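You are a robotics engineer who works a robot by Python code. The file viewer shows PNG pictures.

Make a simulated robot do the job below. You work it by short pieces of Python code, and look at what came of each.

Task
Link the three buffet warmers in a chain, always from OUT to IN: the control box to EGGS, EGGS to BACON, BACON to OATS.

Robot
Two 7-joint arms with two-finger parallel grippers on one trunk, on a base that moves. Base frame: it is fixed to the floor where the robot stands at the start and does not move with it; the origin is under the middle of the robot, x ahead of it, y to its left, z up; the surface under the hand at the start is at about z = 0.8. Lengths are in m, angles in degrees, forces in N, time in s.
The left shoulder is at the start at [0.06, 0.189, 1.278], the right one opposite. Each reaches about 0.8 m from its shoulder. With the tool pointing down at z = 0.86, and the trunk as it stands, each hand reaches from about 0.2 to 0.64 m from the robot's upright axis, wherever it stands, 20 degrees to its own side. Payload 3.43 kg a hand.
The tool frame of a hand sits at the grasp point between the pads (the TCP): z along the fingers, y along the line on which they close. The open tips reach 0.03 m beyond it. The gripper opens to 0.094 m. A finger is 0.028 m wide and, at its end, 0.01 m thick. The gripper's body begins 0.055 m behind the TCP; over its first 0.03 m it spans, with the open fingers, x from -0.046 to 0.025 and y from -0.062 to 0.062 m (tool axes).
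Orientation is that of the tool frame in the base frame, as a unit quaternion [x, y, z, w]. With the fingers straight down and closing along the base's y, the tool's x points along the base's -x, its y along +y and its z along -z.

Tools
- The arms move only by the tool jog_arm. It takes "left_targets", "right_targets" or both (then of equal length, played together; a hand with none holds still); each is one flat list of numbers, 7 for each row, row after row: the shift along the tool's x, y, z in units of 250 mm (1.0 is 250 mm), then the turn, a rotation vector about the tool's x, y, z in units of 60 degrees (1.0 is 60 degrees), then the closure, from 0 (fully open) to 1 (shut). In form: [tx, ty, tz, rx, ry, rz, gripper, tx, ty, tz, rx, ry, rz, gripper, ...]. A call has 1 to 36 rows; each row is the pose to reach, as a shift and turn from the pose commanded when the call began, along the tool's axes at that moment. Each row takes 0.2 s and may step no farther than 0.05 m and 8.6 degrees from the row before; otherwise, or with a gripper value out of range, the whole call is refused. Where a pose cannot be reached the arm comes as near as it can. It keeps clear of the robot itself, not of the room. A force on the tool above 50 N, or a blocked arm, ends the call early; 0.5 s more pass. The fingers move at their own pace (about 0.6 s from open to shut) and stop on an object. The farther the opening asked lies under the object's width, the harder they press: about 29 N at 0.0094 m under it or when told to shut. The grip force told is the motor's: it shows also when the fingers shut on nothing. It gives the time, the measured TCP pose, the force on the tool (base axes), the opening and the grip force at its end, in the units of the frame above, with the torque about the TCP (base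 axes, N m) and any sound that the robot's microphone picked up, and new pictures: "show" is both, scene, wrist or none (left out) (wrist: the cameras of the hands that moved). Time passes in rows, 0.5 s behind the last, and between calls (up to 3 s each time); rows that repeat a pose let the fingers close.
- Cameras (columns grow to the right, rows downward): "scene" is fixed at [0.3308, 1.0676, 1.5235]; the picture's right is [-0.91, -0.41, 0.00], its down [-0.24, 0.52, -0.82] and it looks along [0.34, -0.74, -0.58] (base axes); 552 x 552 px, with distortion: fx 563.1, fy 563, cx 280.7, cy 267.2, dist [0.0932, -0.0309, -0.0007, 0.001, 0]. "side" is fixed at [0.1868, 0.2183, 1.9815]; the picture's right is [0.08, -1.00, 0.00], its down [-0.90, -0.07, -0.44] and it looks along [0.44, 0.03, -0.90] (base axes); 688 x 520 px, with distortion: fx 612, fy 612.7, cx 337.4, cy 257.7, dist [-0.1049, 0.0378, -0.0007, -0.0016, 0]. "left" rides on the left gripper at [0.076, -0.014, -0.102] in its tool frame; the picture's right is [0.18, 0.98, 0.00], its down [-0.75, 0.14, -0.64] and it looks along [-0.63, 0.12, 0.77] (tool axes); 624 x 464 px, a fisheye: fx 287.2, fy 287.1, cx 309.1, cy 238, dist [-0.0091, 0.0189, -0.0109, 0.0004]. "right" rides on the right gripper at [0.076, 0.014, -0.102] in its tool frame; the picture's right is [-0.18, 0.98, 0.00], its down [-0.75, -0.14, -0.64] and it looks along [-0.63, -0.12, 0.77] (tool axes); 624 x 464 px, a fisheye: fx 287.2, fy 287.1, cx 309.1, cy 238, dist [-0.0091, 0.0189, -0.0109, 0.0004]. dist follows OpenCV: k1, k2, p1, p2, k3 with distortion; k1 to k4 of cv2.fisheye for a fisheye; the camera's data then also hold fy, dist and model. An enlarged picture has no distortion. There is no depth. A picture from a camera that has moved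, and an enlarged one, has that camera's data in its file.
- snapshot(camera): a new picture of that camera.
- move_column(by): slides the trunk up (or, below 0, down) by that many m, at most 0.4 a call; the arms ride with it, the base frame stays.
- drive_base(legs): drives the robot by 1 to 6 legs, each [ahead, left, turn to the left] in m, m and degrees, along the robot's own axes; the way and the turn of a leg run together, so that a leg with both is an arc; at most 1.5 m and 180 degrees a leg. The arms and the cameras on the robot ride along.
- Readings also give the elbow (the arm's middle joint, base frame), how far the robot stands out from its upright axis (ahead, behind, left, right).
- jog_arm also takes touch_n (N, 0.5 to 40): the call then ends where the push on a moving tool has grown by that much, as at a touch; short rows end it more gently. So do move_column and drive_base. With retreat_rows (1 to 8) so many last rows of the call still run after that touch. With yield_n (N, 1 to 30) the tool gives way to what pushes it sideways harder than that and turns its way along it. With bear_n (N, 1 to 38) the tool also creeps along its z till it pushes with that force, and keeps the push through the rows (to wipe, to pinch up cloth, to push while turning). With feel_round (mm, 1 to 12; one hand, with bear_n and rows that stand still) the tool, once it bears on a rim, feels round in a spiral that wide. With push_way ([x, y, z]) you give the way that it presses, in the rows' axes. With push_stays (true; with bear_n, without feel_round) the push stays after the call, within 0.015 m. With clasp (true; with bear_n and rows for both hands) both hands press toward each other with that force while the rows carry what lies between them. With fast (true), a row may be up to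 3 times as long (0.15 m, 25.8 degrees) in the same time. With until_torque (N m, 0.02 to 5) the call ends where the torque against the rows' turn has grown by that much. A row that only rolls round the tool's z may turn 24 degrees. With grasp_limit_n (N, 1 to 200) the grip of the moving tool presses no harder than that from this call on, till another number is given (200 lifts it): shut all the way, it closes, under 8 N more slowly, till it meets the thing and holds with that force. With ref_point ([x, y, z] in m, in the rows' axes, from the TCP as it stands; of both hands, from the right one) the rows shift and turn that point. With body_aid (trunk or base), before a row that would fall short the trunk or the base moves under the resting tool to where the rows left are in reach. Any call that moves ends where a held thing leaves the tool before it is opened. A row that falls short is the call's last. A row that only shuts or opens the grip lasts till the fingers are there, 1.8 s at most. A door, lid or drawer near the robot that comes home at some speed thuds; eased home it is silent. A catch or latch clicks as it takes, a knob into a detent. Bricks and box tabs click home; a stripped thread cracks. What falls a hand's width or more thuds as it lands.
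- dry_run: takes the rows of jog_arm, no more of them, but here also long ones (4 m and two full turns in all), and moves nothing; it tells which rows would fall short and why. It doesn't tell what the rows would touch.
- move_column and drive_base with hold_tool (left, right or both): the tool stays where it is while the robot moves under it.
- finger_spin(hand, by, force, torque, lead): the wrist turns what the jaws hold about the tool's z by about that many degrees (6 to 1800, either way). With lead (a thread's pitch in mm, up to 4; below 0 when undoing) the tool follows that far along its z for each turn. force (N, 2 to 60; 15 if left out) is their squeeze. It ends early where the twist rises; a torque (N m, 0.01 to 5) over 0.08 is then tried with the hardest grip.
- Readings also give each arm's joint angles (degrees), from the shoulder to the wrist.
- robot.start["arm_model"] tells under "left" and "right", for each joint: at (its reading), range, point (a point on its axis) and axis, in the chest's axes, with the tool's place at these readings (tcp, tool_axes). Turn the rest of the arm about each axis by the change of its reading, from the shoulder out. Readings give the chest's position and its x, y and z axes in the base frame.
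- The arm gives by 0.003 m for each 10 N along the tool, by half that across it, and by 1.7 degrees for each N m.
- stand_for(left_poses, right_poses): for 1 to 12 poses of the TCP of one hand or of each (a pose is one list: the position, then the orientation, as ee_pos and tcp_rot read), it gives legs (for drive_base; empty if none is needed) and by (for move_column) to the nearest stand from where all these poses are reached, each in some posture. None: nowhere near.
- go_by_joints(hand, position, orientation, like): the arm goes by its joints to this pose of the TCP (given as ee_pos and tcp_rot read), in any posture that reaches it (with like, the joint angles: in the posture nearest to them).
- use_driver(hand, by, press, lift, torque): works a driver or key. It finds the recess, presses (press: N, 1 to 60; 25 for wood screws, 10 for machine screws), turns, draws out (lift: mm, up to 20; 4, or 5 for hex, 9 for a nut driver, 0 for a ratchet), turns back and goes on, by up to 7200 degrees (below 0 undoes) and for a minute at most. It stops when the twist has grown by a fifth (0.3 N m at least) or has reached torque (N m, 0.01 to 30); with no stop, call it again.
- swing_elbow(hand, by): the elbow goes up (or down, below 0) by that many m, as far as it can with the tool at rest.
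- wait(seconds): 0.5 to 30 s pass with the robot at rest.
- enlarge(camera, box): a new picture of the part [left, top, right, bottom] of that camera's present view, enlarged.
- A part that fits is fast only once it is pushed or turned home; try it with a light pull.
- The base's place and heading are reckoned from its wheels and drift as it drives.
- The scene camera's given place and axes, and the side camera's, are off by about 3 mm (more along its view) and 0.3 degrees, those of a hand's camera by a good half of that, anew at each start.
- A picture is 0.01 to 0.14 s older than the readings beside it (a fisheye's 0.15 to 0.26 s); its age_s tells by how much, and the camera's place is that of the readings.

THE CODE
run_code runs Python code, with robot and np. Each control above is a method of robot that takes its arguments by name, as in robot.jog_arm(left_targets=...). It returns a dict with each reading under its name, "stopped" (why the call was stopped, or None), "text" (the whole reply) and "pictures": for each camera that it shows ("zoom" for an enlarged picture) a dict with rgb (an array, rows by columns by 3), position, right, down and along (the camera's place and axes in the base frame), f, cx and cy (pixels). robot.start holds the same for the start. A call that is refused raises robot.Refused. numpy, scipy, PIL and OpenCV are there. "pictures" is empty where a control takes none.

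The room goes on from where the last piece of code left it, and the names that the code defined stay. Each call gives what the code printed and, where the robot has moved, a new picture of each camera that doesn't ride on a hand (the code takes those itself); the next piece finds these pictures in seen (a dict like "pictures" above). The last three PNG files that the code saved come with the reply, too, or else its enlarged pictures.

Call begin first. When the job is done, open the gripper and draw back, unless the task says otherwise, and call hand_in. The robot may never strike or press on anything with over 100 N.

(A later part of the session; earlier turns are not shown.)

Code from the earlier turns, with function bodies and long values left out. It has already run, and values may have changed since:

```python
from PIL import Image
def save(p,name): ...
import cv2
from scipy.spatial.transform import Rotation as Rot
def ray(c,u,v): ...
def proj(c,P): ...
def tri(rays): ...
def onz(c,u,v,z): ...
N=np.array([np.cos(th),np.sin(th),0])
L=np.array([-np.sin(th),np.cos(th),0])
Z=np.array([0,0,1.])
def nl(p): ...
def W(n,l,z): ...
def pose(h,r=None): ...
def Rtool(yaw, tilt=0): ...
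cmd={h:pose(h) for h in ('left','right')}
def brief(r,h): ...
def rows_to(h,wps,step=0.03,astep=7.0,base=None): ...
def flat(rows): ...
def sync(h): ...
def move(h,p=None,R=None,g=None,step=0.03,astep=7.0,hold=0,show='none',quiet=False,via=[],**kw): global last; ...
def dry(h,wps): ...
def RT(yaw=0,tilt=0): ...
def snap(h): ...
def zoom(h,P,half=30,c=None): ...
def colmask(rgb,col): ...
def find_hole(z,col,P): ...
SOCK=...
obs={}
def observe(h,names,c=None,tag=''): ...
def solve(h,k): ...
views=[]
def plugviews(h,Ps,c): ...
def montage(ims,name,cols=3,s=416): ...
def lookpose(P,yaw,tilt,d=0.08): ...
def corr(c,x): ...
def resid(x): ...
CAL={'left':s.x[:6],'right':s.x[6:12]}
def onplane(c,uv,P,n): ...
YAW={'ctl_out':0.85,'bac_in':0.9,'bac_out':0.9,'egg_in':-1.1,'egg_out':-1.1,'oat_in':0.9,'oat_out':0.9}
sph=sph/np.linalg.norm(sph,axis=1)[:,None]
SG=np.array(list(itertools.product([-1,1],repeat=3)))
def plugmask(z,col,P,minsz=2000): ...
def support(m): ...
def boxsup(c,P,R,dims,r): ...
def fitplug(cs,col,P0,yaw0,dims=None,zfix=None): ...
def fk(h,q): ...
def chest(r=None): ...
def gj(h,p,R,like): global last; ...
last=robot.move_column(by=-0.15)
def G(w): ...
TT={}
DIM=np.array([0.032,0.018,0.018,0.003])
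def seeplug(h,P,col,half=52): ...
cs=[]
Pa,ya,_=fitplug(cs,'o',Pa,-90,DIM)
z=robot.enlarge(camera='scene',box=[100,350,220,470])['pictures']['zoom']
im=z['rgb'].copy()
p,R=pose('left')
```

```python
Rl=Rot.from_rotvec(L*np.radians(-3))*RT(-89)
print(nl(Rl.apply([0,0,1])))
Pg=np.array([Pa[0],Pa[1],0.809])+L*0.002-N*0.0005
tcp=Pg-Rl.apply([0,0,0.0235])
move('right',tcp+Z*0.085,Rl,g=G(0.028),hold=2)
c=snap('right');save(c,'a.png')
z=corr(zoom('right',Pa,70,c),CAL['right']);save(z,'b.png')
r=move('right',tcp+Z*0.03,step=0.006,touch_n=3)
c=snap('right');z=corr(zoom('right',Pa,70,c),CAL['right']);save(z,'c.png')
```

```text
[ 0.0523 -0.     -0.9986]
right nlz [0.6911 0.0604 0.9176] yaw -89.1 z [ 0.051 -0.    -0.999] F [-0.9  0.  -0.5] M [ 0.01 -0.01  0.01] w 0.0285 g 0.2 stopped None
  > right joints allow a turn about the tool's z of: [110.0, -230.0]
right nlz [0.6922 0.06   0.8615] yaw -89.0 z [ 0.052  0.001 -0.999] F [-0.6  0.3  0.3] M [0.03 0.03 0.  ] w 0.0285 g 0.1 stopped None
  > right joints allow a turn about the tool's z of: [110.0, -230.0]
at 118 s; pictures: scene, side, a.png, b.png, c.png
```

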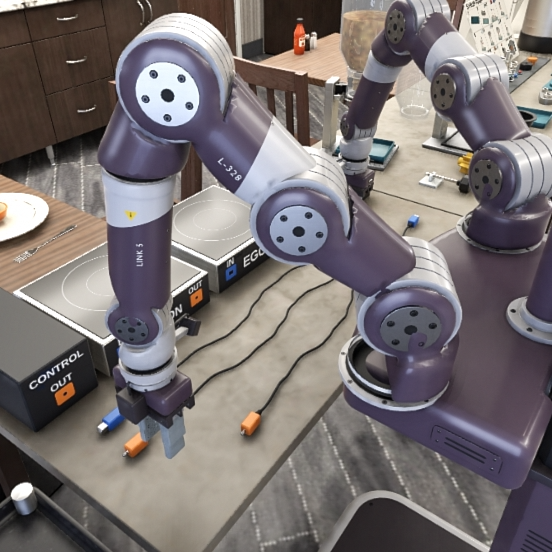

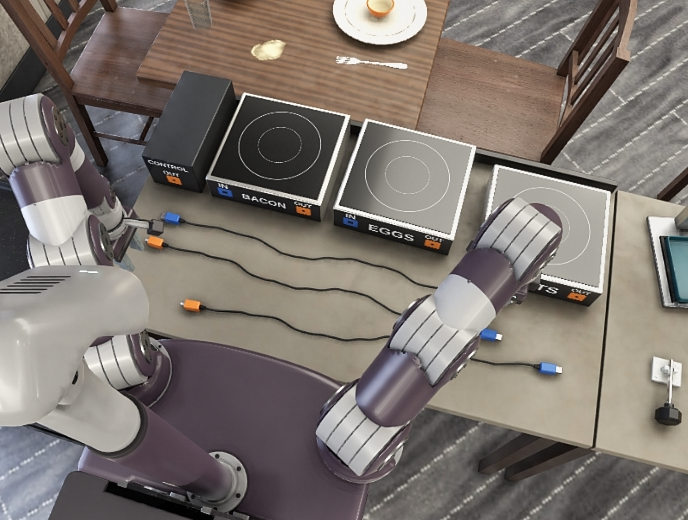

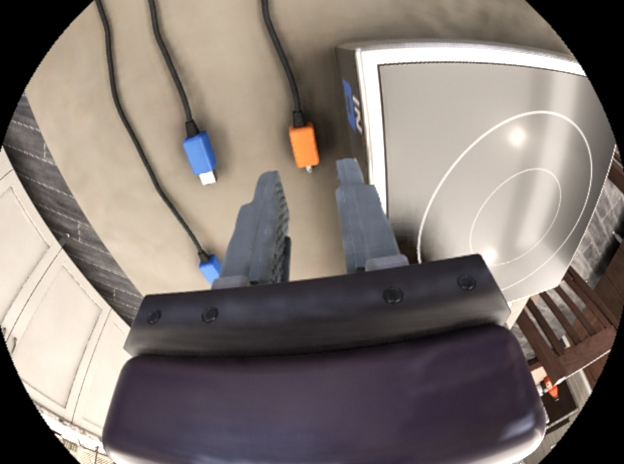

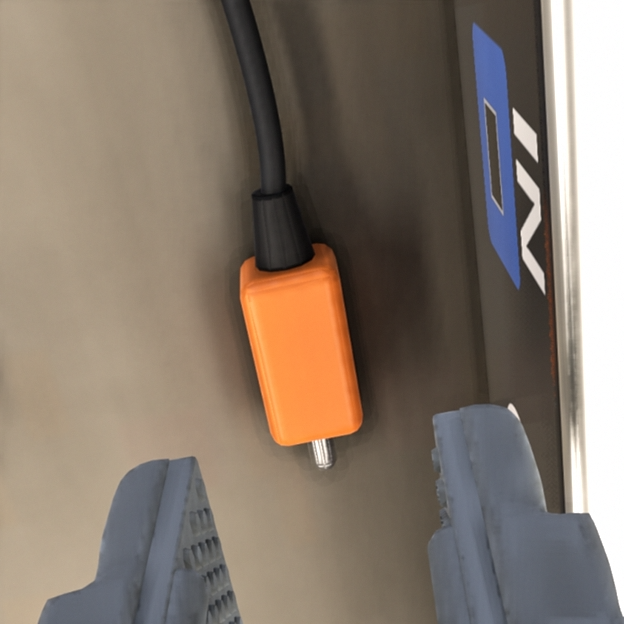

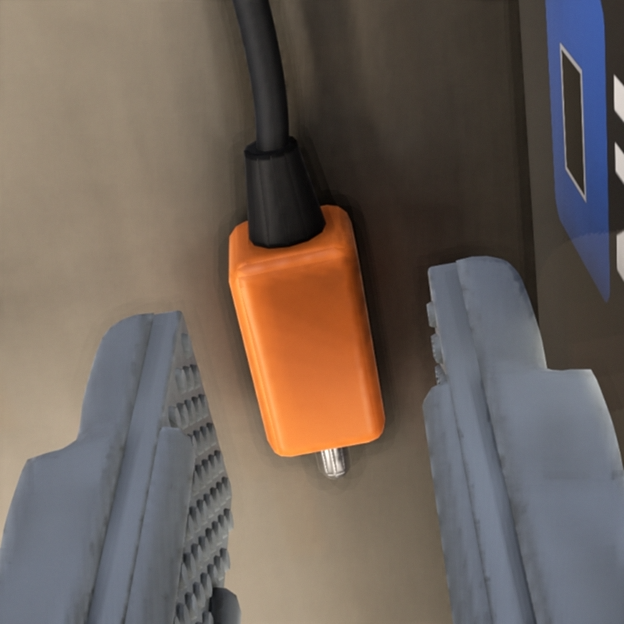

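```python
r=move('right',tcp,step=0.004,touch_n=3)
if not r['stopped']:
    r=move('right',g=1.0,hold=3)
    r=move('right',tcp+Z*0.006-N*0.004)
    r=move('right',W(0.672,-0.052,0.838),RT(-90),step=0.01)
    c=snap('right');save(c,'a.png')
```

```text
right nlz [0.6909 0.0602 0.832 ] yaw -89.0 z [ 0.051 -0.    -0.999] F [-0.  -0.4  0.5] M [-0.02  0.01 -0.01] w 0.0285 g 0.1 stopped None
  > right joints allow a turn about the tool's z of: [110.0, -230.0]
right nlz [0.691  0.0603 0.8316] yaw -89.0 z [ 0.052  0.001 -0.999] F [-0.6  0.5 -0.3] M [-0.03  0.04 -0.01] w 0.0171 g 29.3 stopped None
  > right joints allow a turn about the tool's z of: [110.0, -230.0]
right nlz [0.6868 0.0617 0.8377] yaw -89.0 z [ 0.051 -0.    -0.999] F [ 0.8 -0.3  0.8] M [-0.01 -0.01  0.  ] w 0.0167 g 29.6 stopped None
  > right joints allow a turn about the tool's z of: [110.0, -230.0]
right nlz [ 0.6713 -0.0503  0.8397] yaw -89.9 z [-0.002 -0.006 -1.   ] F [ 0.4 -0.7 -0.3] M [ 0.01  0.   -0.02] w 0.0167 g 28.7 stopped None
  > right joints allow a turn about the tool's z of: [120.0, -220.0]
at 124 s; pictures: scene, side, a.png
```

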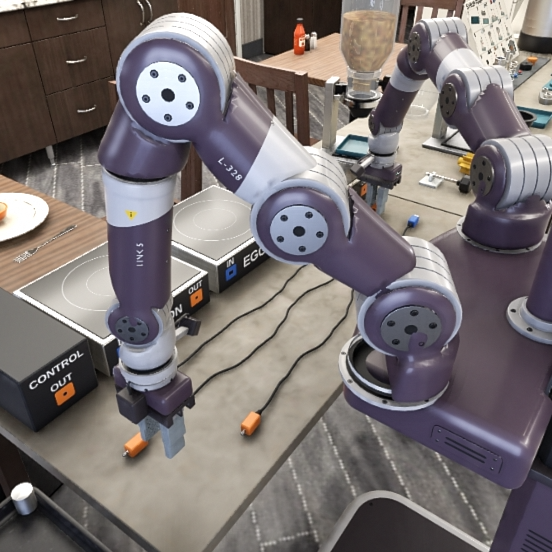

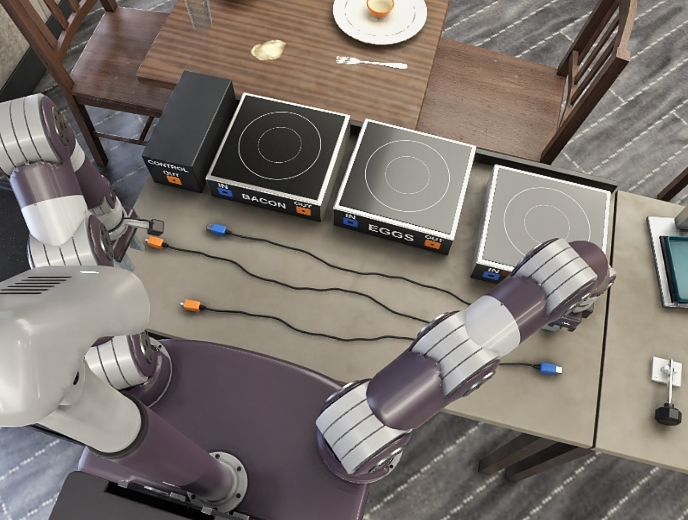

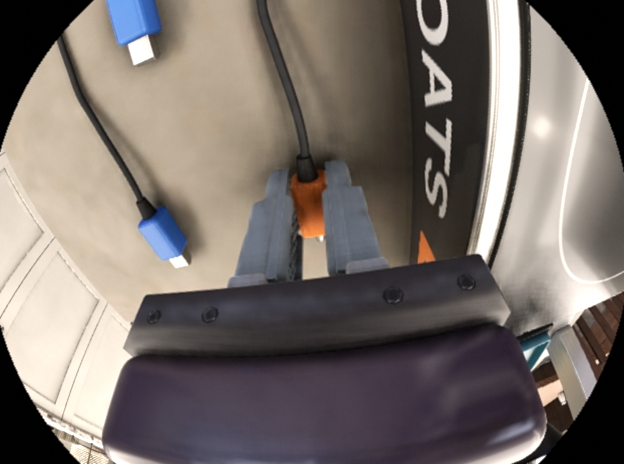

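```python
move('right',W(0.672,-0.052,0.8325),step=0.003)
move('right',g=G(0.034),hold=2)
move('right',W(0.672,-0.052,0.93))
move('right',W(0.62,-0.05,0.98),RT(-60))
Pb=W(0.6137,0.7967,0.809)
cs=[]
for p,y in[((0.585,0.80,0.90),60),((0.614,0.79,0.90),90)]:
    move('left',W(*p),RT(y),g=G(0.05),hold=2)
    cs.append(seeplug('left',Pb,'o',60))
Pb,yb,_=fitplug(cs,'o',Pb,90,DIM,0.809)
montage([c['rgb'] for c in cs],'a.png',2,500)
print(last['left_joint angles'])
```

```text
right nlz [ 0.6714 -0.0511  0.8326] yaw -89.9 z [-0.002 -0.009 -1.   ] F [0.  0.5 0.4] M [-0.    0.01  0.01] w 0.0167 g 28.8 stopped None
  > right joints allow a turn about the tool's z of: [120.0, -220.0]
right nlz [ 0.6706 -0.052   0.8328] yaw -89.9 z [ 0.001  0.004 -1.   ] F [ 0.3 -0.6 -1. ] M [-0.04 -0.02  0.02] w 0.0337 g 0.0 stopped None
  > right joints allow a turn about the tool's z of: [120.0, -220.0]
right nlz [ 0.6711 -0.0512  0.9312] yaw -89.9 z [ 0.001  0.002 -1.   ] F [-0.3 -0.7 -0.4] M [ 0.   -0.01 -0.02] w 0.0337 g 0.0 stopped None
  > right joints allow a turn about the tool's z of: [120.0, -220.0]
right nlz [ 0.6192 -0.0482  0.9798] yaw -59.8 z [ 0.001  0.002 -1.   ] F [0.5 0.1 0. ] M [ 0.01  0.01 -0.05] w 0.0337 g 0.1 stopped None
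  > right joints allow a turn about the tool's z of: [150.0, -180.0]
left nlz [0.5849 0.7974 0.9013] yaw 59.8 z [-0.003  0.005 -1.   ] F [0.2 0.6 0.1] M [-0.01  0.01 -0.03] w 0.0504 g 0.0 stopped None
  > left joints allow a turn about the tool's z of: [200.0, -140.0]
left nlz [0.613  0.7865 0.8997] yaw 90.1 z [ 0.001  0.004 -1.   ] F [ 0.7  0.  -0.2] M [-0.    0.02  0.  ] w 0.0504 g 0.0 stopped None
  > left joints allow a turn about the tool's z of: [240.0, -110.0]
plug [0.6145 0.7961 0.8059] yaw 89.4 [] med res 4.24 views 2
[24.4, 50.3, -17.0, 129.7, -0.6, 16.9, 65.3]
at 132 s; pictures: scene, side, a.png
```

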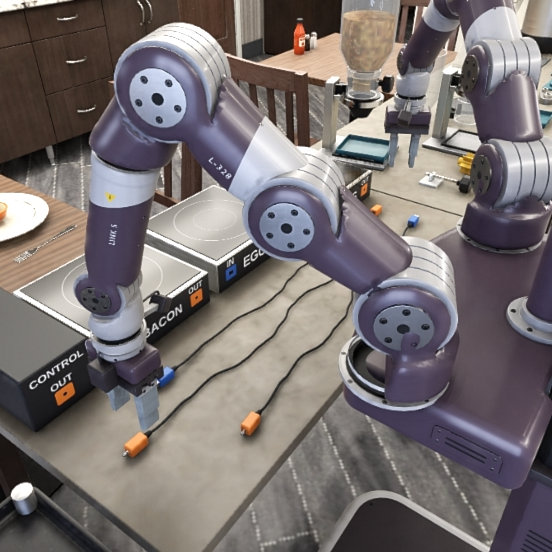

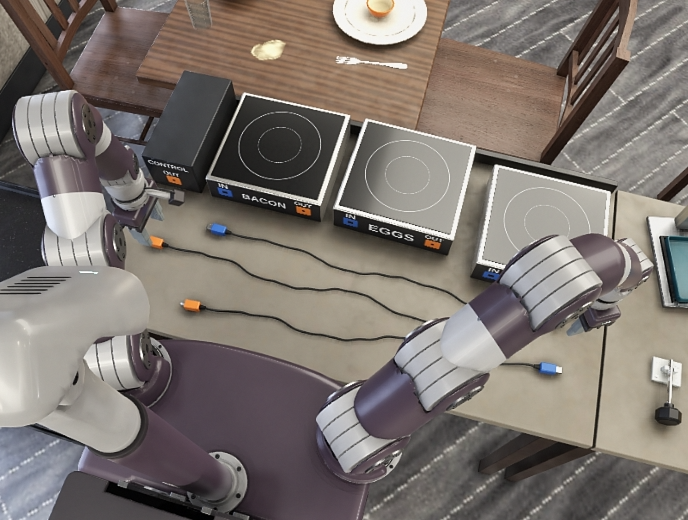

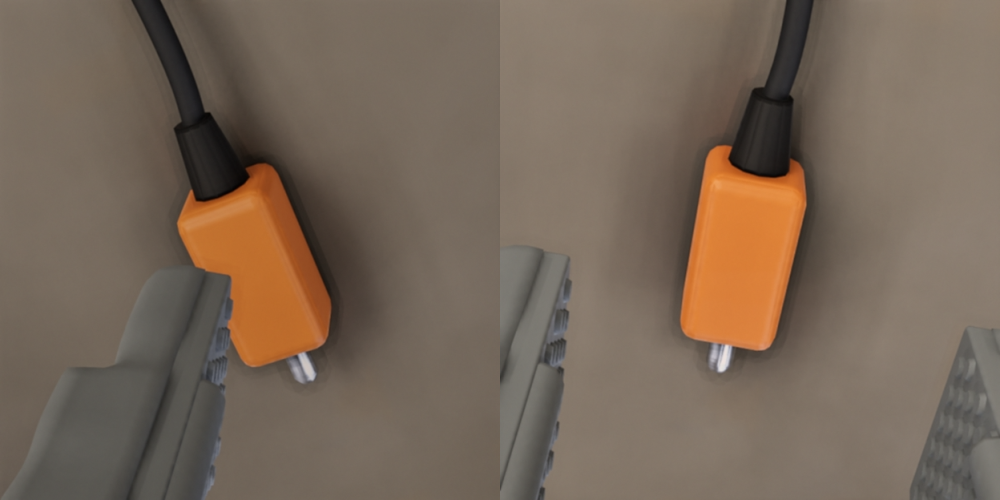

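```python
def Rz(y): return Rot.from_euler('z',y-11,degrees=True)
HELD={}
def pregrasp(h,P,yaw,tilt=0,w=0.036,back=0.003,up=0.03):
    R=RT(yaw,tilt);ax=Rz(yaw).apply([1,0,0])
    Pc=np.array([P[0],P[1],0.809])
    tipz=0.8015+0.014*np.sin(np.radians(tilt))
    dz=0.03-(0.809-tipz)/np.cos(np.radians(tilt))
    tcp=Pc-ax*back-R.apply([0,0,dz])
    move(h,tcp+Z*up,R,g=G(w),hold=2,step=0.015)
    HELD[h]=dict(tcp=tcp,R=R,P=Pc,yaw=yaw,tilt=tilt)
    return tcp
def grasp(h):
    H=HELD[h]
    r=move(h,H['tcp'],step=0.004,touch_n=3)
    if r['stopped']: return False
    move(h,g=1.0,hold=3)
    p,R=pose(h)
    H['Pt']=H['R'].inv().apply(H['P']-H['tcp'])   # nominal plug centre in tool
    H['Rt']=H['R'].inv()*Rz(H['yaw'])
    print('cmd-meas',nl(H['tcp']-p))
    return True
pregrasp('left',Pb,89.5,8)
z=seeplug('left',Pb,'o',60);save(z,'a.png')
fitplug([z],'o',Pb,90,DIM)
```

```text
left nlz [0.6142 0.7894 0.8615] yaw 89.6 z [-0.    0.14 -0.99] F [-0.  -0.4  0. ] M [ 0.05  0.01 -0.01] w 0.0366 g 0.0 stopped None
  > left joints allow a turn about the tool's z of: [290.0, -80.0]
plug [0.6138 0.7968 0.8077] yaw 89.2 [] med res 0.59 views 1
at 133 s; pictures: scene, side, a.png
```

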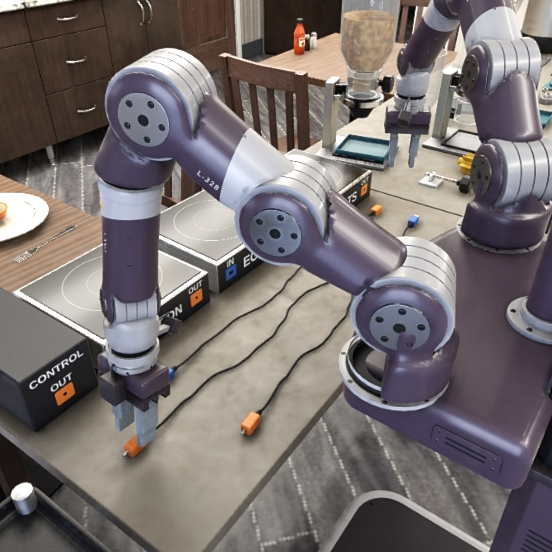

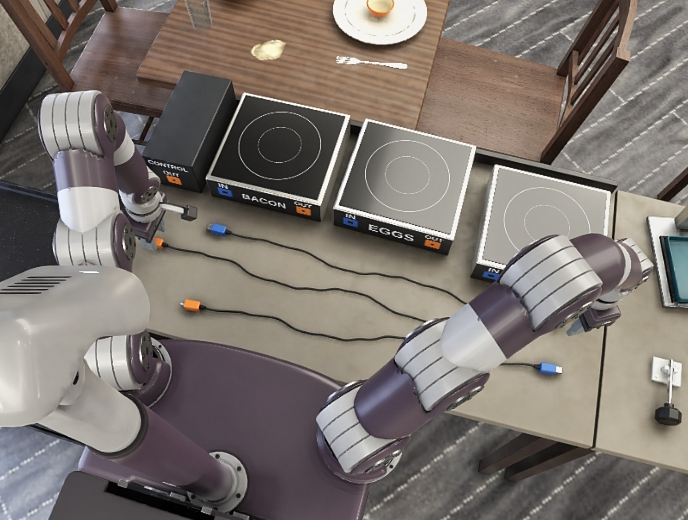

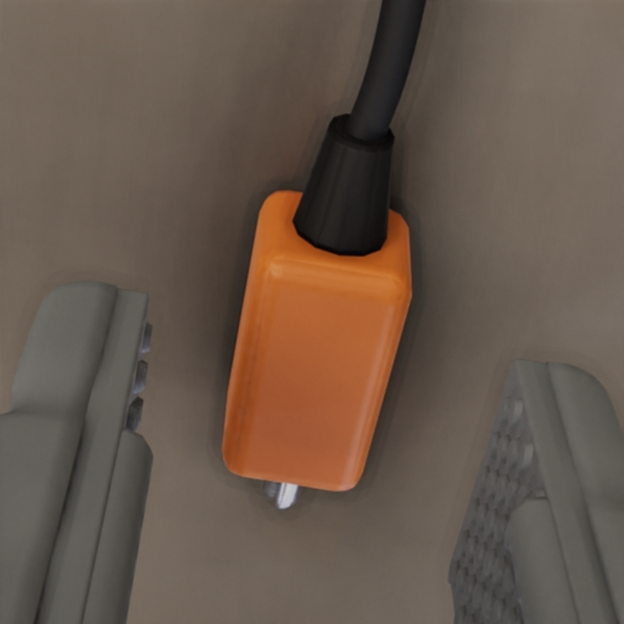

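```python
def camR(c): return Rot.from_matrix(np.array([c['right'],c['down'],c['along']]).T)
def handzoom(h,box=None):
    box=box or [259,160,359,260]
    return corr(robot.enlarge(camera=h,box=box)['pictures']['zoom'],CAL[h])
def grasp(h,col):
    H=HELD[h]
    r=move(h,H['tcp'],step=0.004,touch_n=3,hold=1)
    if r['stopped']: return False
    z0=handzoom(h)
    P,y,_=fitplug([z0],col,H['P'],H['yaw'],DIM)
    p,R=pose(h)
    H['Pt0']=R.inv().apply(P-p)
    H['Pt']=H['R'].inv().apply(H['P']-H['tcp'])   # nominal plug centre in tool
    H['Rt']=H['R'].inv()*Rz(H['yaw'])
    print('plug in tool',H['Pt0'],'nominal',H['Pt'])
    move(h,g=1.0,hold=3)
    z1=handzoom(h)
    move(h,H['tcp']+Z*0.03,step=0.01,hold=1)
    z2=handzoom(h)
    H['z']=[z0,z1,z2]
    montage([z['rgb'] for z in H['z']],'a.png',3,500)
    return True
grasp('left','o')
```

```text
left nlz [0.6131 0.7884 0.8328] yaw 89.6 z [-0.    0.14 -0.99] F [0.7 0.2 0.1] M [ 0.02 -0.01  0.01] w 0.0366 g 0.0 stopped None
  > left joints allow a turn about the tool's z of: [310.0, -80.0]
plug [0.6136 0.7965 0.8075] yaw 89.2 [] med res 0.71 views 1
plug in tool [-0.0045 -0.0005  0.0262] nominal [-0.003   0.      0.0248]
left nlz [0.6129 0.7883 0.8324] yaw 89.6 z [-0.    0.14 -0.99] F [-0.5  0.4  0. ] M [ 0.02 -0.01 -0.01] w 0.0168 g 29.0 stopped None
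  > left joints allow a turn about the tool's z of: [310.0, -40.0]
left nlz [0.6131 0.7873 0.863 ] yaw 89.6 z [-0.001  0.143 -0.99 ] F [ 0.6  0.2 -0.6] M [-0.02  0.02  0.01] w 0.0168 g 28.8 stopped None
  > left joints allow a turn about the tool's z of: [290.0, -60.0]
at 138 s; pictures: scene, side, a.png
```

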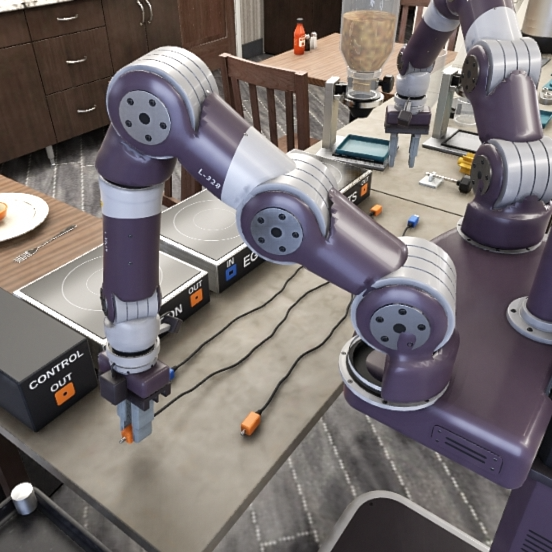

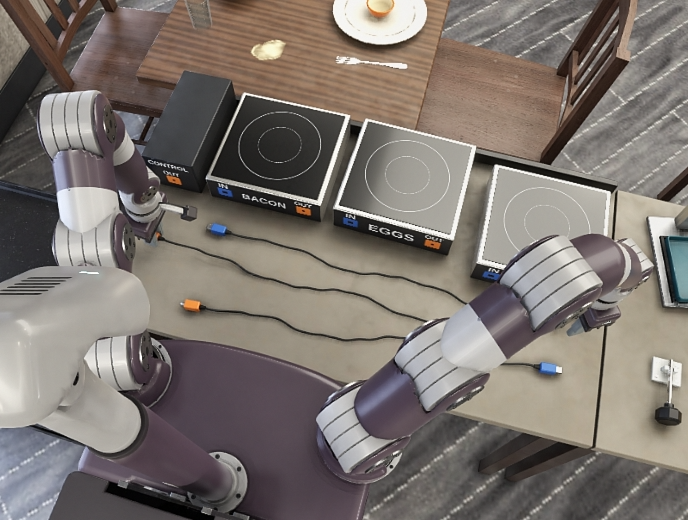

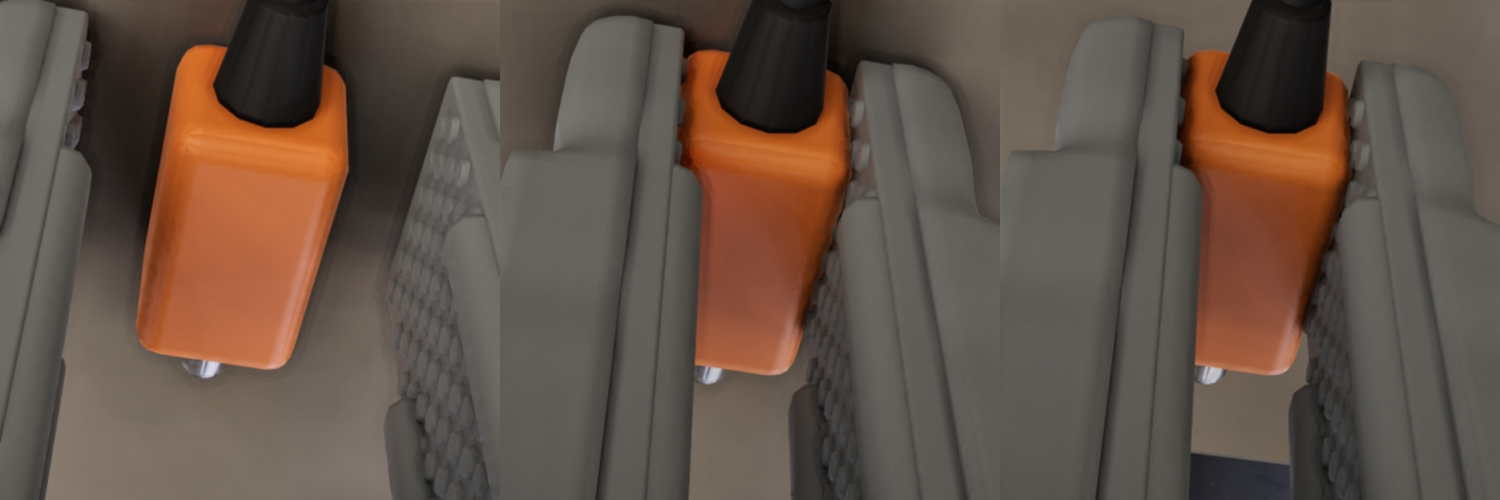

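```python
# pin / tongue length from earlier top views
for i,col,uv,P0 in[(0,'o',(328*1.5,222*1.5),W(0.6137,0.7967,0.807)),(1,'b',(361*1.5,204*1.5),W(0.6789,0.7844,0.8075))]:
    c=corr(views[0][1][i],CAL['left']);P,y,_=fitplug([c],col,P0,90,DIM)
    print('tip beyond centre',(onz(c,*uv,P[2])-P)@Rz(y).apply([1,0,0]))
H=HELD['left'];H['Pt']=H['Pt0']+[-0.0004,0.0003,0]
def plugpose(h,k,gap,dl=0,dz=0,dyaw=0):
    H=HELD[h];Rp=Rz(YAW[k]+dyaw);R=Rp*H['Rt'].inv()
    Pc=SOCK[k]+Rp.apply([-(0.016+gap),dl,dz])
    return Pc-R.apply(H['Pt']),R
p,R=plugpose('left','ctl_out',0.040)
move('left',p,R,step=0.008,astep=4,hold=2)
print(last['left_joint angles'])
save(snap('left'),'a.png')
z=handzoom('left',[249,170,369,290]);save(z,'b.png')
```

```text
plug [0.6132 0.7954 0.8085] yaw 89.6 [] med res 0.18 views 1
tip beyond centre 0.025283207486325107
plug [0.6789 0.7832 0.8068] yaw 91.1 [] med res 0.18 views 1
tip beyond centre 0.03044397650159971
left nlz [0.6925 0.806  0.8592] yaw 1.1 z [ 0.142  0.007 -0.99 ] F [-0.9 -0.4  0.6] M [-0.05  0.    0.02] w 0.0168 g 28.7 stopped None
  > left joints allow a turn about the tool's z of: [140.0, -210.0]
[23.8, 59.3, -13.2, 112.9, 13.0, 13.7, -36.2]
at 143 s; pictures: scene, side, a.png, b.png
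```

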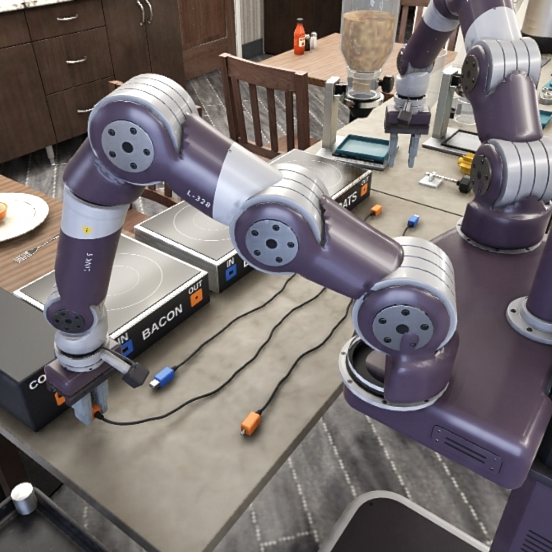

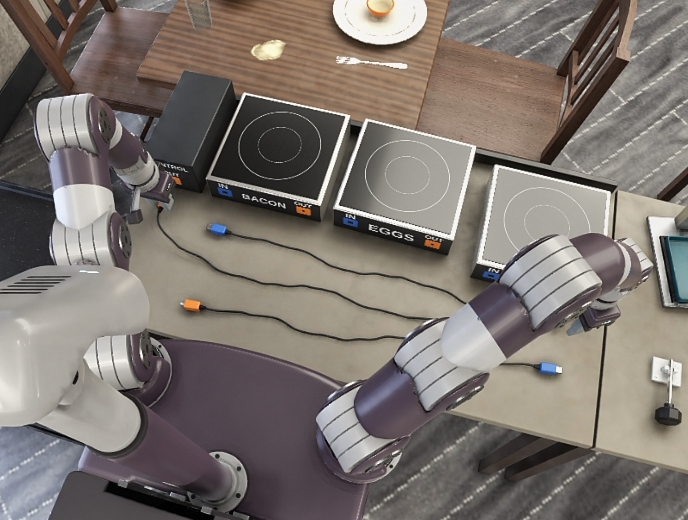

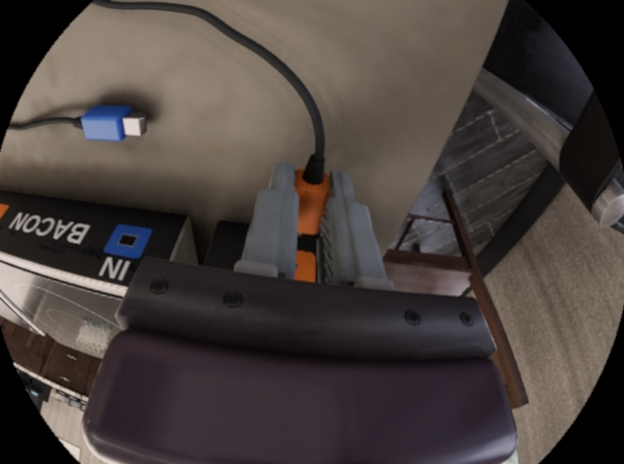

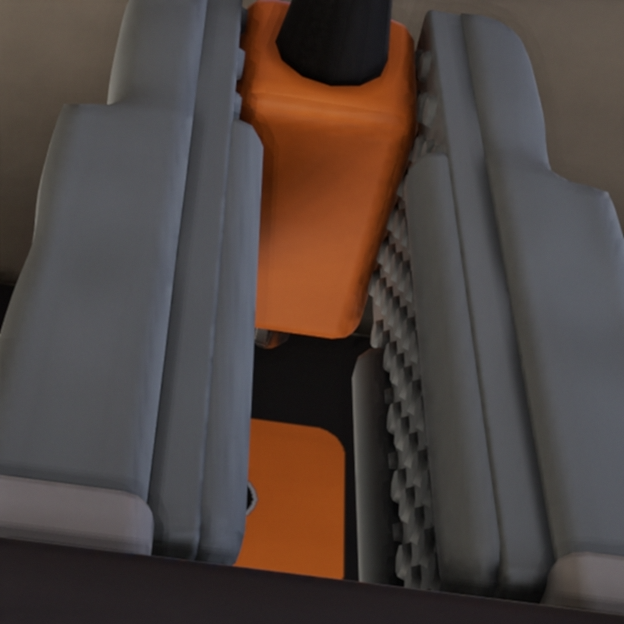

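```python
def poly(im,z,P,col,s=1):
    uv=(proj(z,P)+0.5)*s-0.5;cv2.polylines(im,[np.round(uv*16).astype(np.int32)],True,col,1,cv2.LINE_AA,4)
tt=np.linspace(0,2*np.pi,40)
def overlay(h,k,z,name,s=1.5):
    im=cv2.resize(z['rgb'],None,fx=s,fy=s,interpolation=cv2.INTER_CUBIC)
    im=(255*(im/255.)**0.75).astype(np.uint8)
    Rp=Rz(YAW[k]);S=SOCK[k]
    rect=lambda x,a,b:np.array([[x,a,b],[x,-a,b],[x,-a,-b],[x,a,-b]])
    circ=lambda x,r:np.c_[0*tt+x,r*np.cos(tt),r*np.sin(tt)]
    poly(im,z,S+Rp.apply(rect(0,.016,.014)),(0,255,0),s)
    poly(im,z,S+Rp.apply(circ(0,.004) if 'out' in k else rect(0,.00725,.0055)),(0,255,0),s)
    H=HELD[h];p,R=pose(h);Pc=p+R.apply(H['Pt']);Rq=R*H['Rt']
    C=Pc+Rq.apply(SG*(DIM[:3]/2-DIM[3]));pts=(C[:,None,:]+DIM[3]*sph[None]).reshape(-1,3)
    uv=proj(z,pts).astype(np.float32);idx=cv2.convexHull(uv,returnPoints=False)[:,0]
    poly(im,z,pts[idx],(0,255,255),s)
    if 'out' in k: poly(im,z,Pc+Rq.apply(circ(.0235,.00275)),(255,0,255),s)
    else: poly(im,z,Pc+Rq.apply(rect(.028,.006,.004)),(255,0,255),s)
    Image.fromarray(im).save(name)
    tip=Pc+Rq.apply([0.016,0,0])
    print('plug face rel. hole (depth,left,up) mm',(1000*Rp.inv().apply(tip-S)).round(1),'ang',(Rp.inv()*Rq).as_rotvec(degrees=True).round(1))
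overlay('left','ctl_out',z,'a.png')
p,R=plugpose('left','ctl_out',0.014)
move('left',p,R,step=0.005,hold=2,touch_n=4)
z=handzoom('left',[249,170,369,290]);overlay('left','ctl_out',z,'b.png')
```

```text
plug face rel. hole (depth,left,up) mm [-40.8  -1.1  -1.1] ang [ 0.2 -0.1  0.3]
left nlz [0.7176 0.8071 0.8595] yaw 1.1 z [ 0.142  0.007 -0.99 ] F [ 0.3 -0.1 -0.3] M [0.04 0.01 0.01] w 0.0168 g 28.8 stopped None
  > left joints allow a turn about the tool's z of: [140.0, -200.0]
plug face rel. hole (depth,left,up) mm [-15.8  -0.4  -0.8] ang [ 0.2 -0.1  0.3]
at 145 s; pictures: scene, side, a.png, b.png
```

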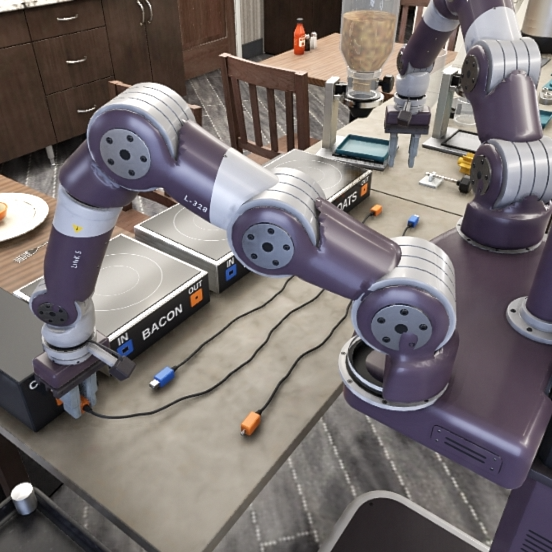

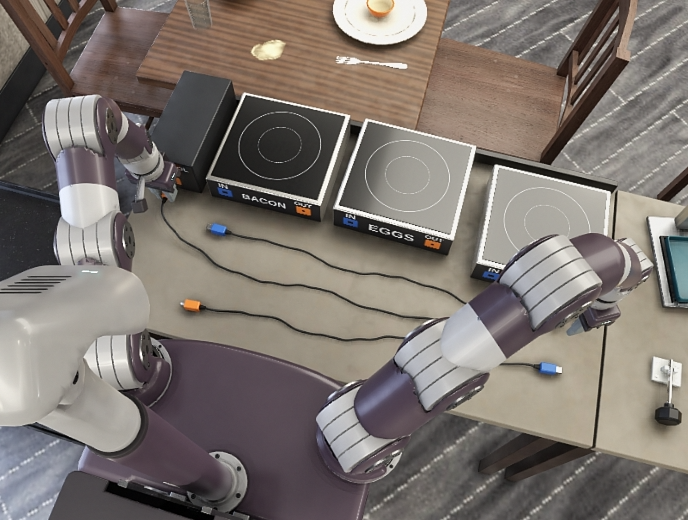

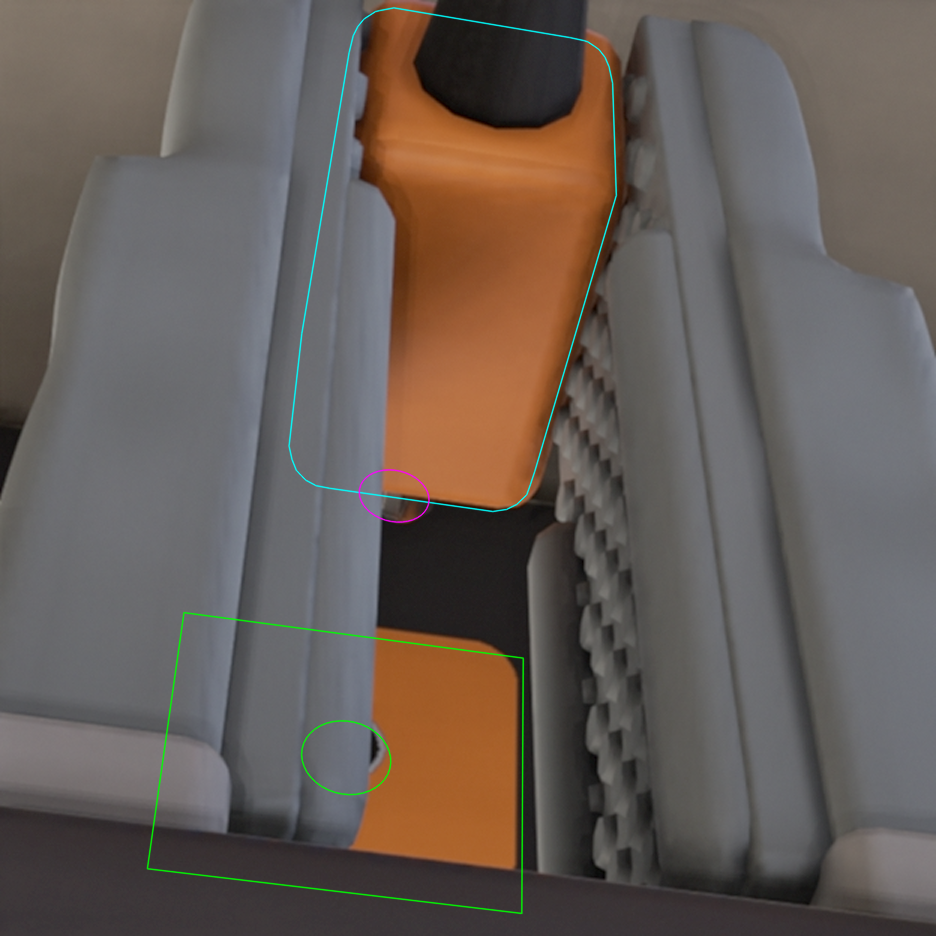

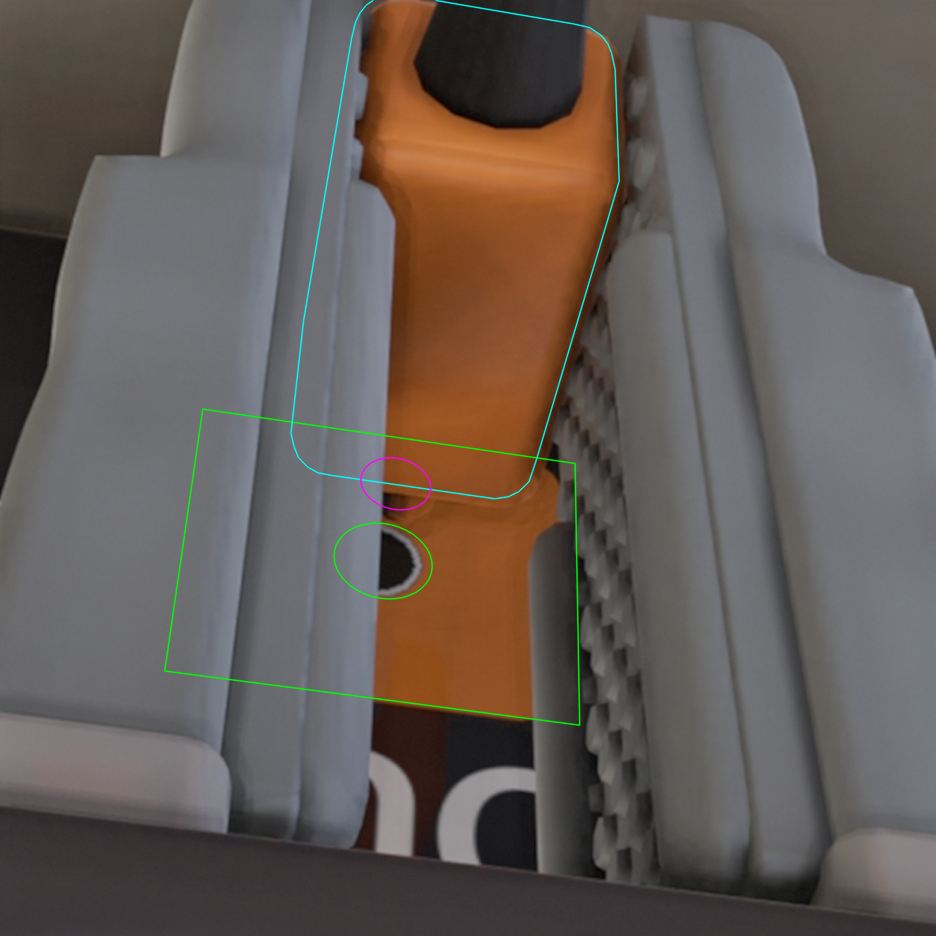

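```python
TC={}
for h in('left','right'):
    ps=[];Rs=[]
    for (hh,k),os_ in obs.items():
        if hh!=h: continue
        for o in os_:
            c=corr(o['z'],CAL[h]);p,R=o['pose']
            ps.append(R.inv().apply(c['position']-p));Rs.append((R.inv()*camR(c)).as_quat())
    TC[h]=(np.mean(ps,0),Rot.from_quat(Rs).mean());print(h,TC[h][0],np.std(ps,0),np.degrees(np.std((TC[h][1].inv()*Rot.from_quat(Rs)).as_rotvec(),0)))
def recam(h,z,p,R):
    d=dict(z);d['position']=p+R.apply(TC[h][0]);d['right'],d['down'],d['along']=(R*TC[h][1]).as_matrix().T
    return d
def inhand(h,col):
    H=HELD[h]
    z0=recam(h,H['z'][0],H['tcp'],H['R'])
    P,y,_=fitplug([z0],col,H['P'],H['yaw'],DIM)
    Pt=H['R'].inv().apply(P-H['tcp'])
    # shift while the fingers shut: match the rear of the plug
    u,v=proj(z0,P+Rz(y).apply([-0.018,0,0.006]))[0].astype(int)
    g=[z['rgb'] for z in H['z']]
    v0=max(v-60,25);T=g[0][v0:v+45,u-70:u+70]
    m=cv2.matchTemplate(g[2][v0-25:v+70,u-110:u+110],T,cv2.TM_CCOEFF_NORMED);_,sc_,_,loc=cv2.minMaxLoc(m)
    du,dv=loc[0]-40,loc[1]-25
    Q=P+Rz(y).apply([-0.018,0,0.006]);Q2=onz(z0,u+du,v+dv,Q[2])-onz(z0,u,v,Q[2])
    H['Pt']=Pt+H['R'].inv().apply(Q2)
    print('in hand',Pt,'shift px',du,dv,round(sc_,2),'->',H['Pt'])
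inhand('left','o')
def overlay(h,k,z,name,s=1.5,dS=(0,0,0)):
    p,R=cmd[h][0],pose(h)[1]
    z=recam(h,z,p,R)
    im=cv2.resize(z['rgb'],None,fx=s,fy=s,interpolation=cv2.INTER_CUBIC)
    im=(255*(im/255.)**0.75).astype(np.uint8)
    Rp=Rz(YAW[k]);S=SOCK[k]+Rp.apply(dS)
    rect=lambda x,a,b:np.array([[x,a,b],[x,-a,b],[x,-a,-b],[x,a,-b]])
    circ=lambda x,r:np.c_[0*tt+x,r*np.cos(tt),r*np.sin(tt)]
    poly(im,z,S+Rp.apply(rect(0,.016,.014)),(0,255,0),s)
    poly(im,z,S+Rp.apply(circ(0,.004) if 'out' in k else rect(0,.00725,.0055)),(0,255,0),s)
    H=HELD[h];Pc=p+R.apply(H['Pt']);Rq=R*H['Rt']
    C=Pc+Rq.apply(SG*(DIM[:3]/2-DIM[3]));pts=(C[:,None,:]+DIM[3]*sph[None]).reshape(-1,3)
    uv=proj(z,pts).astype(np.float32);idx=cv2.convexHull(uv,returnPoints=False)[:,0]
    poly(im,z,pts[idx],(0,255,255),s)
    if 'out' in k: poly(im,z,Pc+Rq.apply(circ(.0235,.00275)),(255,0,255),s)
    else: poly(im,z,Pc+Rq.apply(rect(.028,.006,.004)),(255,0,255),s)
    Image.fromarray(im).save(name)
    tip=Pc+Rq.apply([0.016,0,0])
    J=(proj(z,S+Rp.apply(np.eye(3)*0.001))-proj(z,S))*s
    print('plug face rel. hole (depth,left,up) mm',(1000*Rp.inv().apply(tip-S)).round(1),'ang',(Rp.inv()*Rq).as_rotvec(degrees=True).round(1),'px/mm',J.round(1).tolist())
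overlay('left','ctl_out',z,'b.png')
```

```text
left [ 0.0765 -0.0132 -0.101 ] [0.0007 0.0005 0.0008] [0.0641 0.0627 0.0537]
right [ 0.0767  0.0138 -0.1024] [0.0008 0.0007 0.0007] [0.0698 0.1109 0.0786]
plug [0.614  0.7976 0.8068] yaw 89.1 [] med res 0.73 views 1
in hand [-0.0041  0.0005  0.0272] shift px 3 7 1.0 -> [-0.0047  0.0009  0.0273]
plug face rel. hole (depth,left,up) mm [-14.    1.3  -1.1] ang [ 0.2 -0.1  0.3] px/mm [[-1.9, 8.1], [12.4, 1.8], [-0.7, 9.4]]
at 145 s; pictures: b.png
```

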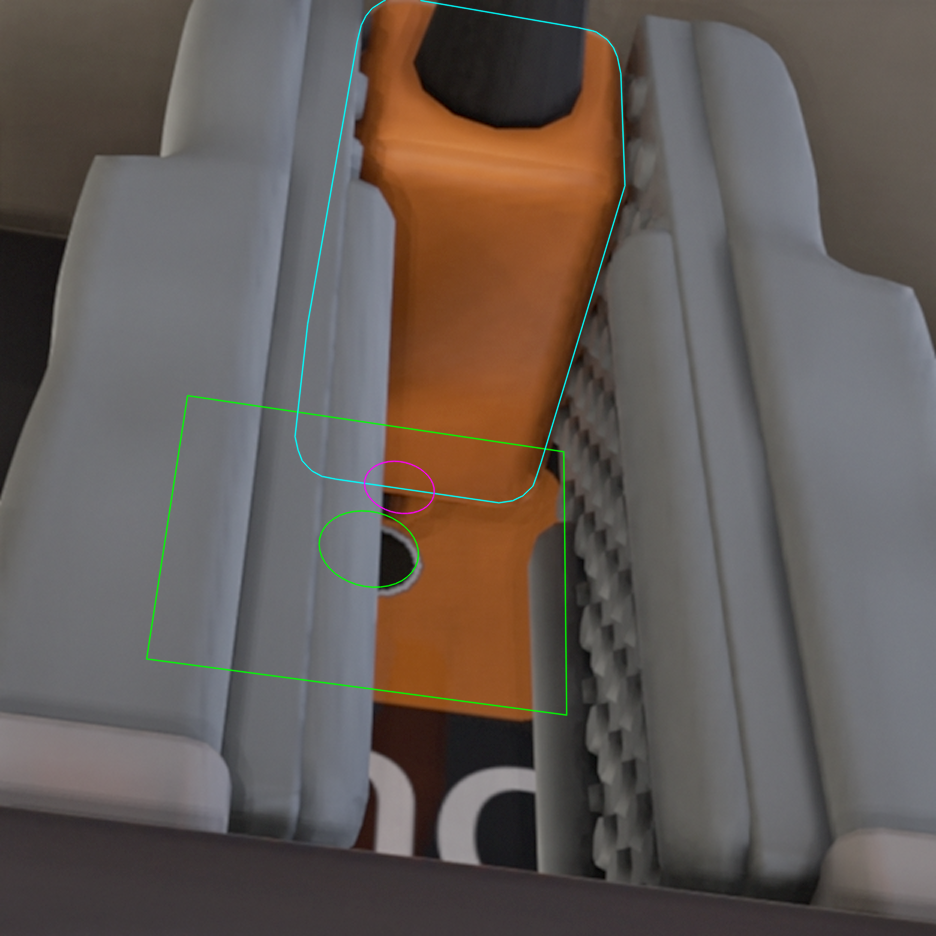

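```python
def nudge(h,k,d=0,l=0,u=0,**kw):
    return move(h,cmd[h][0]+Rz(YAW[k]).apply([d,l,u]),**kw)
def gapnow(h,k):
    H=HELD[h];p,R=pose(h);Pc=p+R.apply(H['Pt']);Rq=R*H['Rt']
    g=(1000*Rz(YAW[k]).inv().apply(Pc+Rq.apply([0.016,0,0])-SOCK[k])).round(1);print('  face rel. hole',g);return g
nudge('left','ctl_out',0.001,-0.001,0.0013,hold=1)
r=nudge('left','ctl_out',0.014,step=0.001,touch_n=4)
gapnow('left','ctl_out')
z=handzoom('left',[249,170,369,290]);overlay('left','ctl_out',z,'b.png')
```

```text
left nlz [0.7195 0.8052 0.8624] yaw 1.1 z [ 0.142  0.007 -0.99 ] F [ 0.9 -0.1  0.5] M [-0.03  0.01  0.  ] w 0.0168 g 28.9 stopped None
  > left joints allow a turn about the tool's z of: [140.0, -200.0]
left nlz [0.7247 0.8068 0.8611] yaw 1.2 z [ 0.142  0.007 -0.99 ] F [-1.5  0.6 -0.4] M [-0.03  0.01  0.  ] w 0.0168 g 28.7 stopped stopped in row 11 (left hand): the force on the tool changed by as much as was asked; the commanded pose now lies on the row's line, as far along as the tool got
  > left joints allow a turn about the tool's z of: [140.0, -200.0] | stopped in row 11 (left hand): the force on the tool changed by as much as was asked; the commanded pose now lies on the row's line, as far along as the tool got
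  face rel. hole [-8.7  0.4 -0.3]
plug face rel. hole (depth,left,up) mm [-8.7  0.4 -0.3] ang [ 0.2 -0.2  0.4] px/mm [[-2.1, 8.5], [12.6, 1.8], [-0.6, 9.4]]
at 148 s; pictures: scene, side, b.png
```

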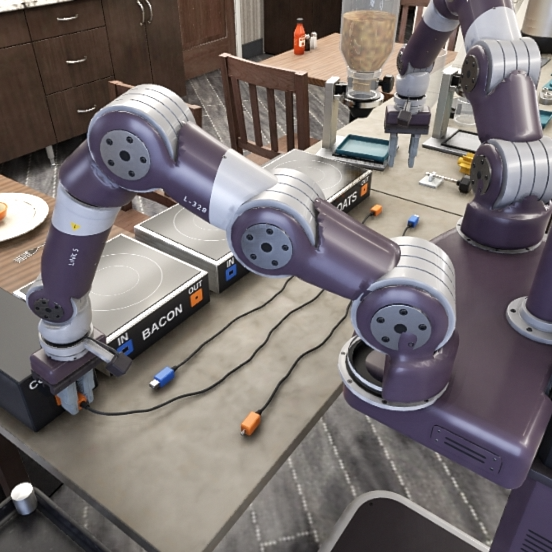

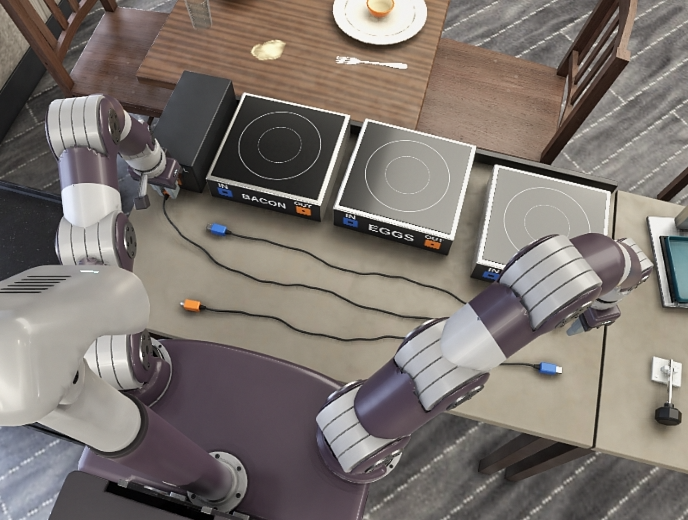

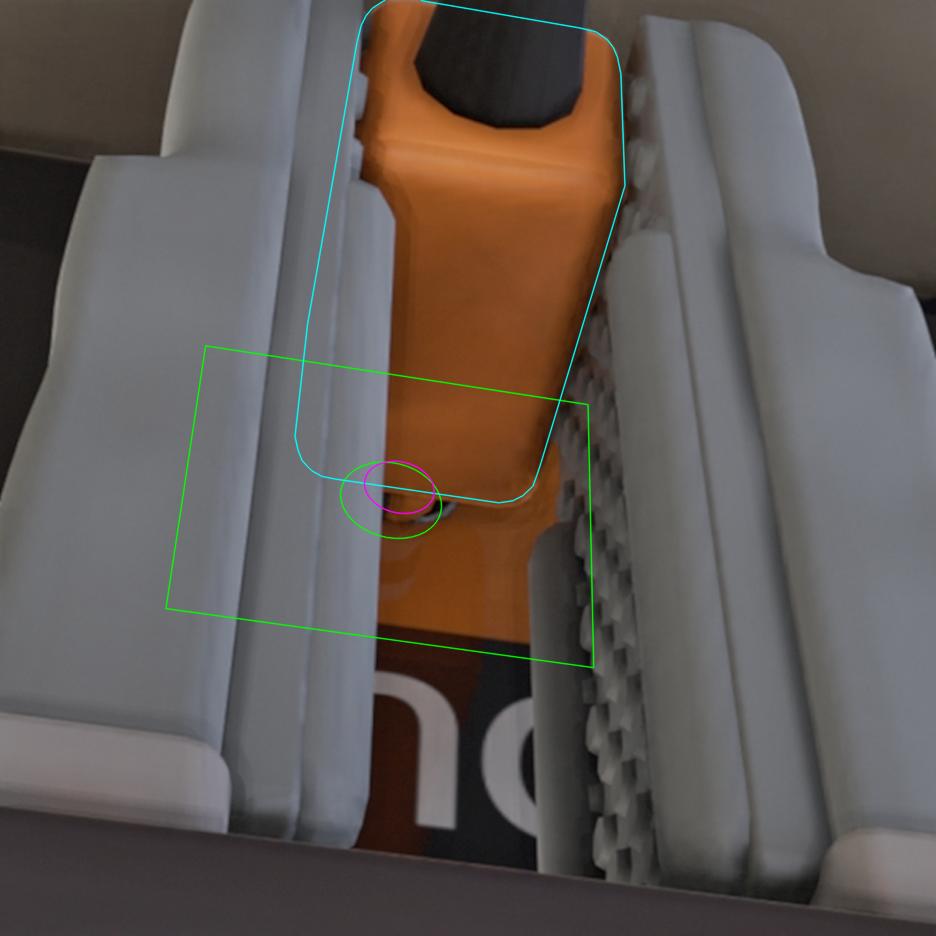

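```python
nudge('left','ctl_out',-0.003)
nudge('left','ctl_out',0,0.0009,-0.0025,hold=1)
z=handzoom('left',[249,170,369,290]);overlay('left','ctl_out',z,'a.png')
r=nudge('left','ctl_out',0.014,step=0.001,touch_n=4)
gapnow('left','ctl_out')
z=handzoom('left',[249,170,369,290]);overlay('left','ctl_out',z,'b.png')
```

```text
left nlz [0.7239 0.8048 0.8603] yaw 1.1 z [ 0.144  0.007 -0.99 ] F [-0.1  0.1  0.8] M [0.01 0.   0.  ] w 0.0168 g 29.1 stopped None
  > left joints allow a turn about the tool's z of: [140.0, -200.0]
left nlz [0.7235 0.8063 0.8586] yaw 1.1 z [ 0.142  0.007 -0.99 ] F [-0.1 -0.8 -0.1] M [0.   0.04 0.  ] w 0.0168 g 28.4 stopped None
  > left joints allow a turn about the tool's z of: [140.0, -200.0]
plug face rel. hole (depth,left,up) mm [-11.7   1.2  -2.8] ang [ 0.2 -0.1  0.3] px/mm [[-2.0, 8.3], [12.6, 1.8], [-0.7, 9.6]]
left nlz [0.7252 0.8068 0.8602] yaw 1.1 z [ 0.142  0.007 -0.99 ] F [-0.2 -0.4  0.3] M [-0.01  0.01  0.03] w 0.0168 g 29.4 stopped stopped in row 4 (left hand): the force on the tool changed by as much as was asked; the commanded pose now lies on the row's line, as far along as the tool got
  > left joints allow a turn about the tool's z of: [140.0, -200.0] | stopped in row 4 (left hand): the force on the tool changed by as much as was asked; the commanded pose now lies on the row's line, as far along as the tool got
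  face rel. hole [-8.2  0.3 -1.2]
plug face rel. hole (depth,left,up) mm [-8.2  0.3 -1.2] ang [ 0.2 -0.1  0.3] px/mm [[-2.1, 8.5], [12.7, 1.8], [-0.6, 9.5]]
at 151 s; pictures: scene, side, a.png, b.png
```

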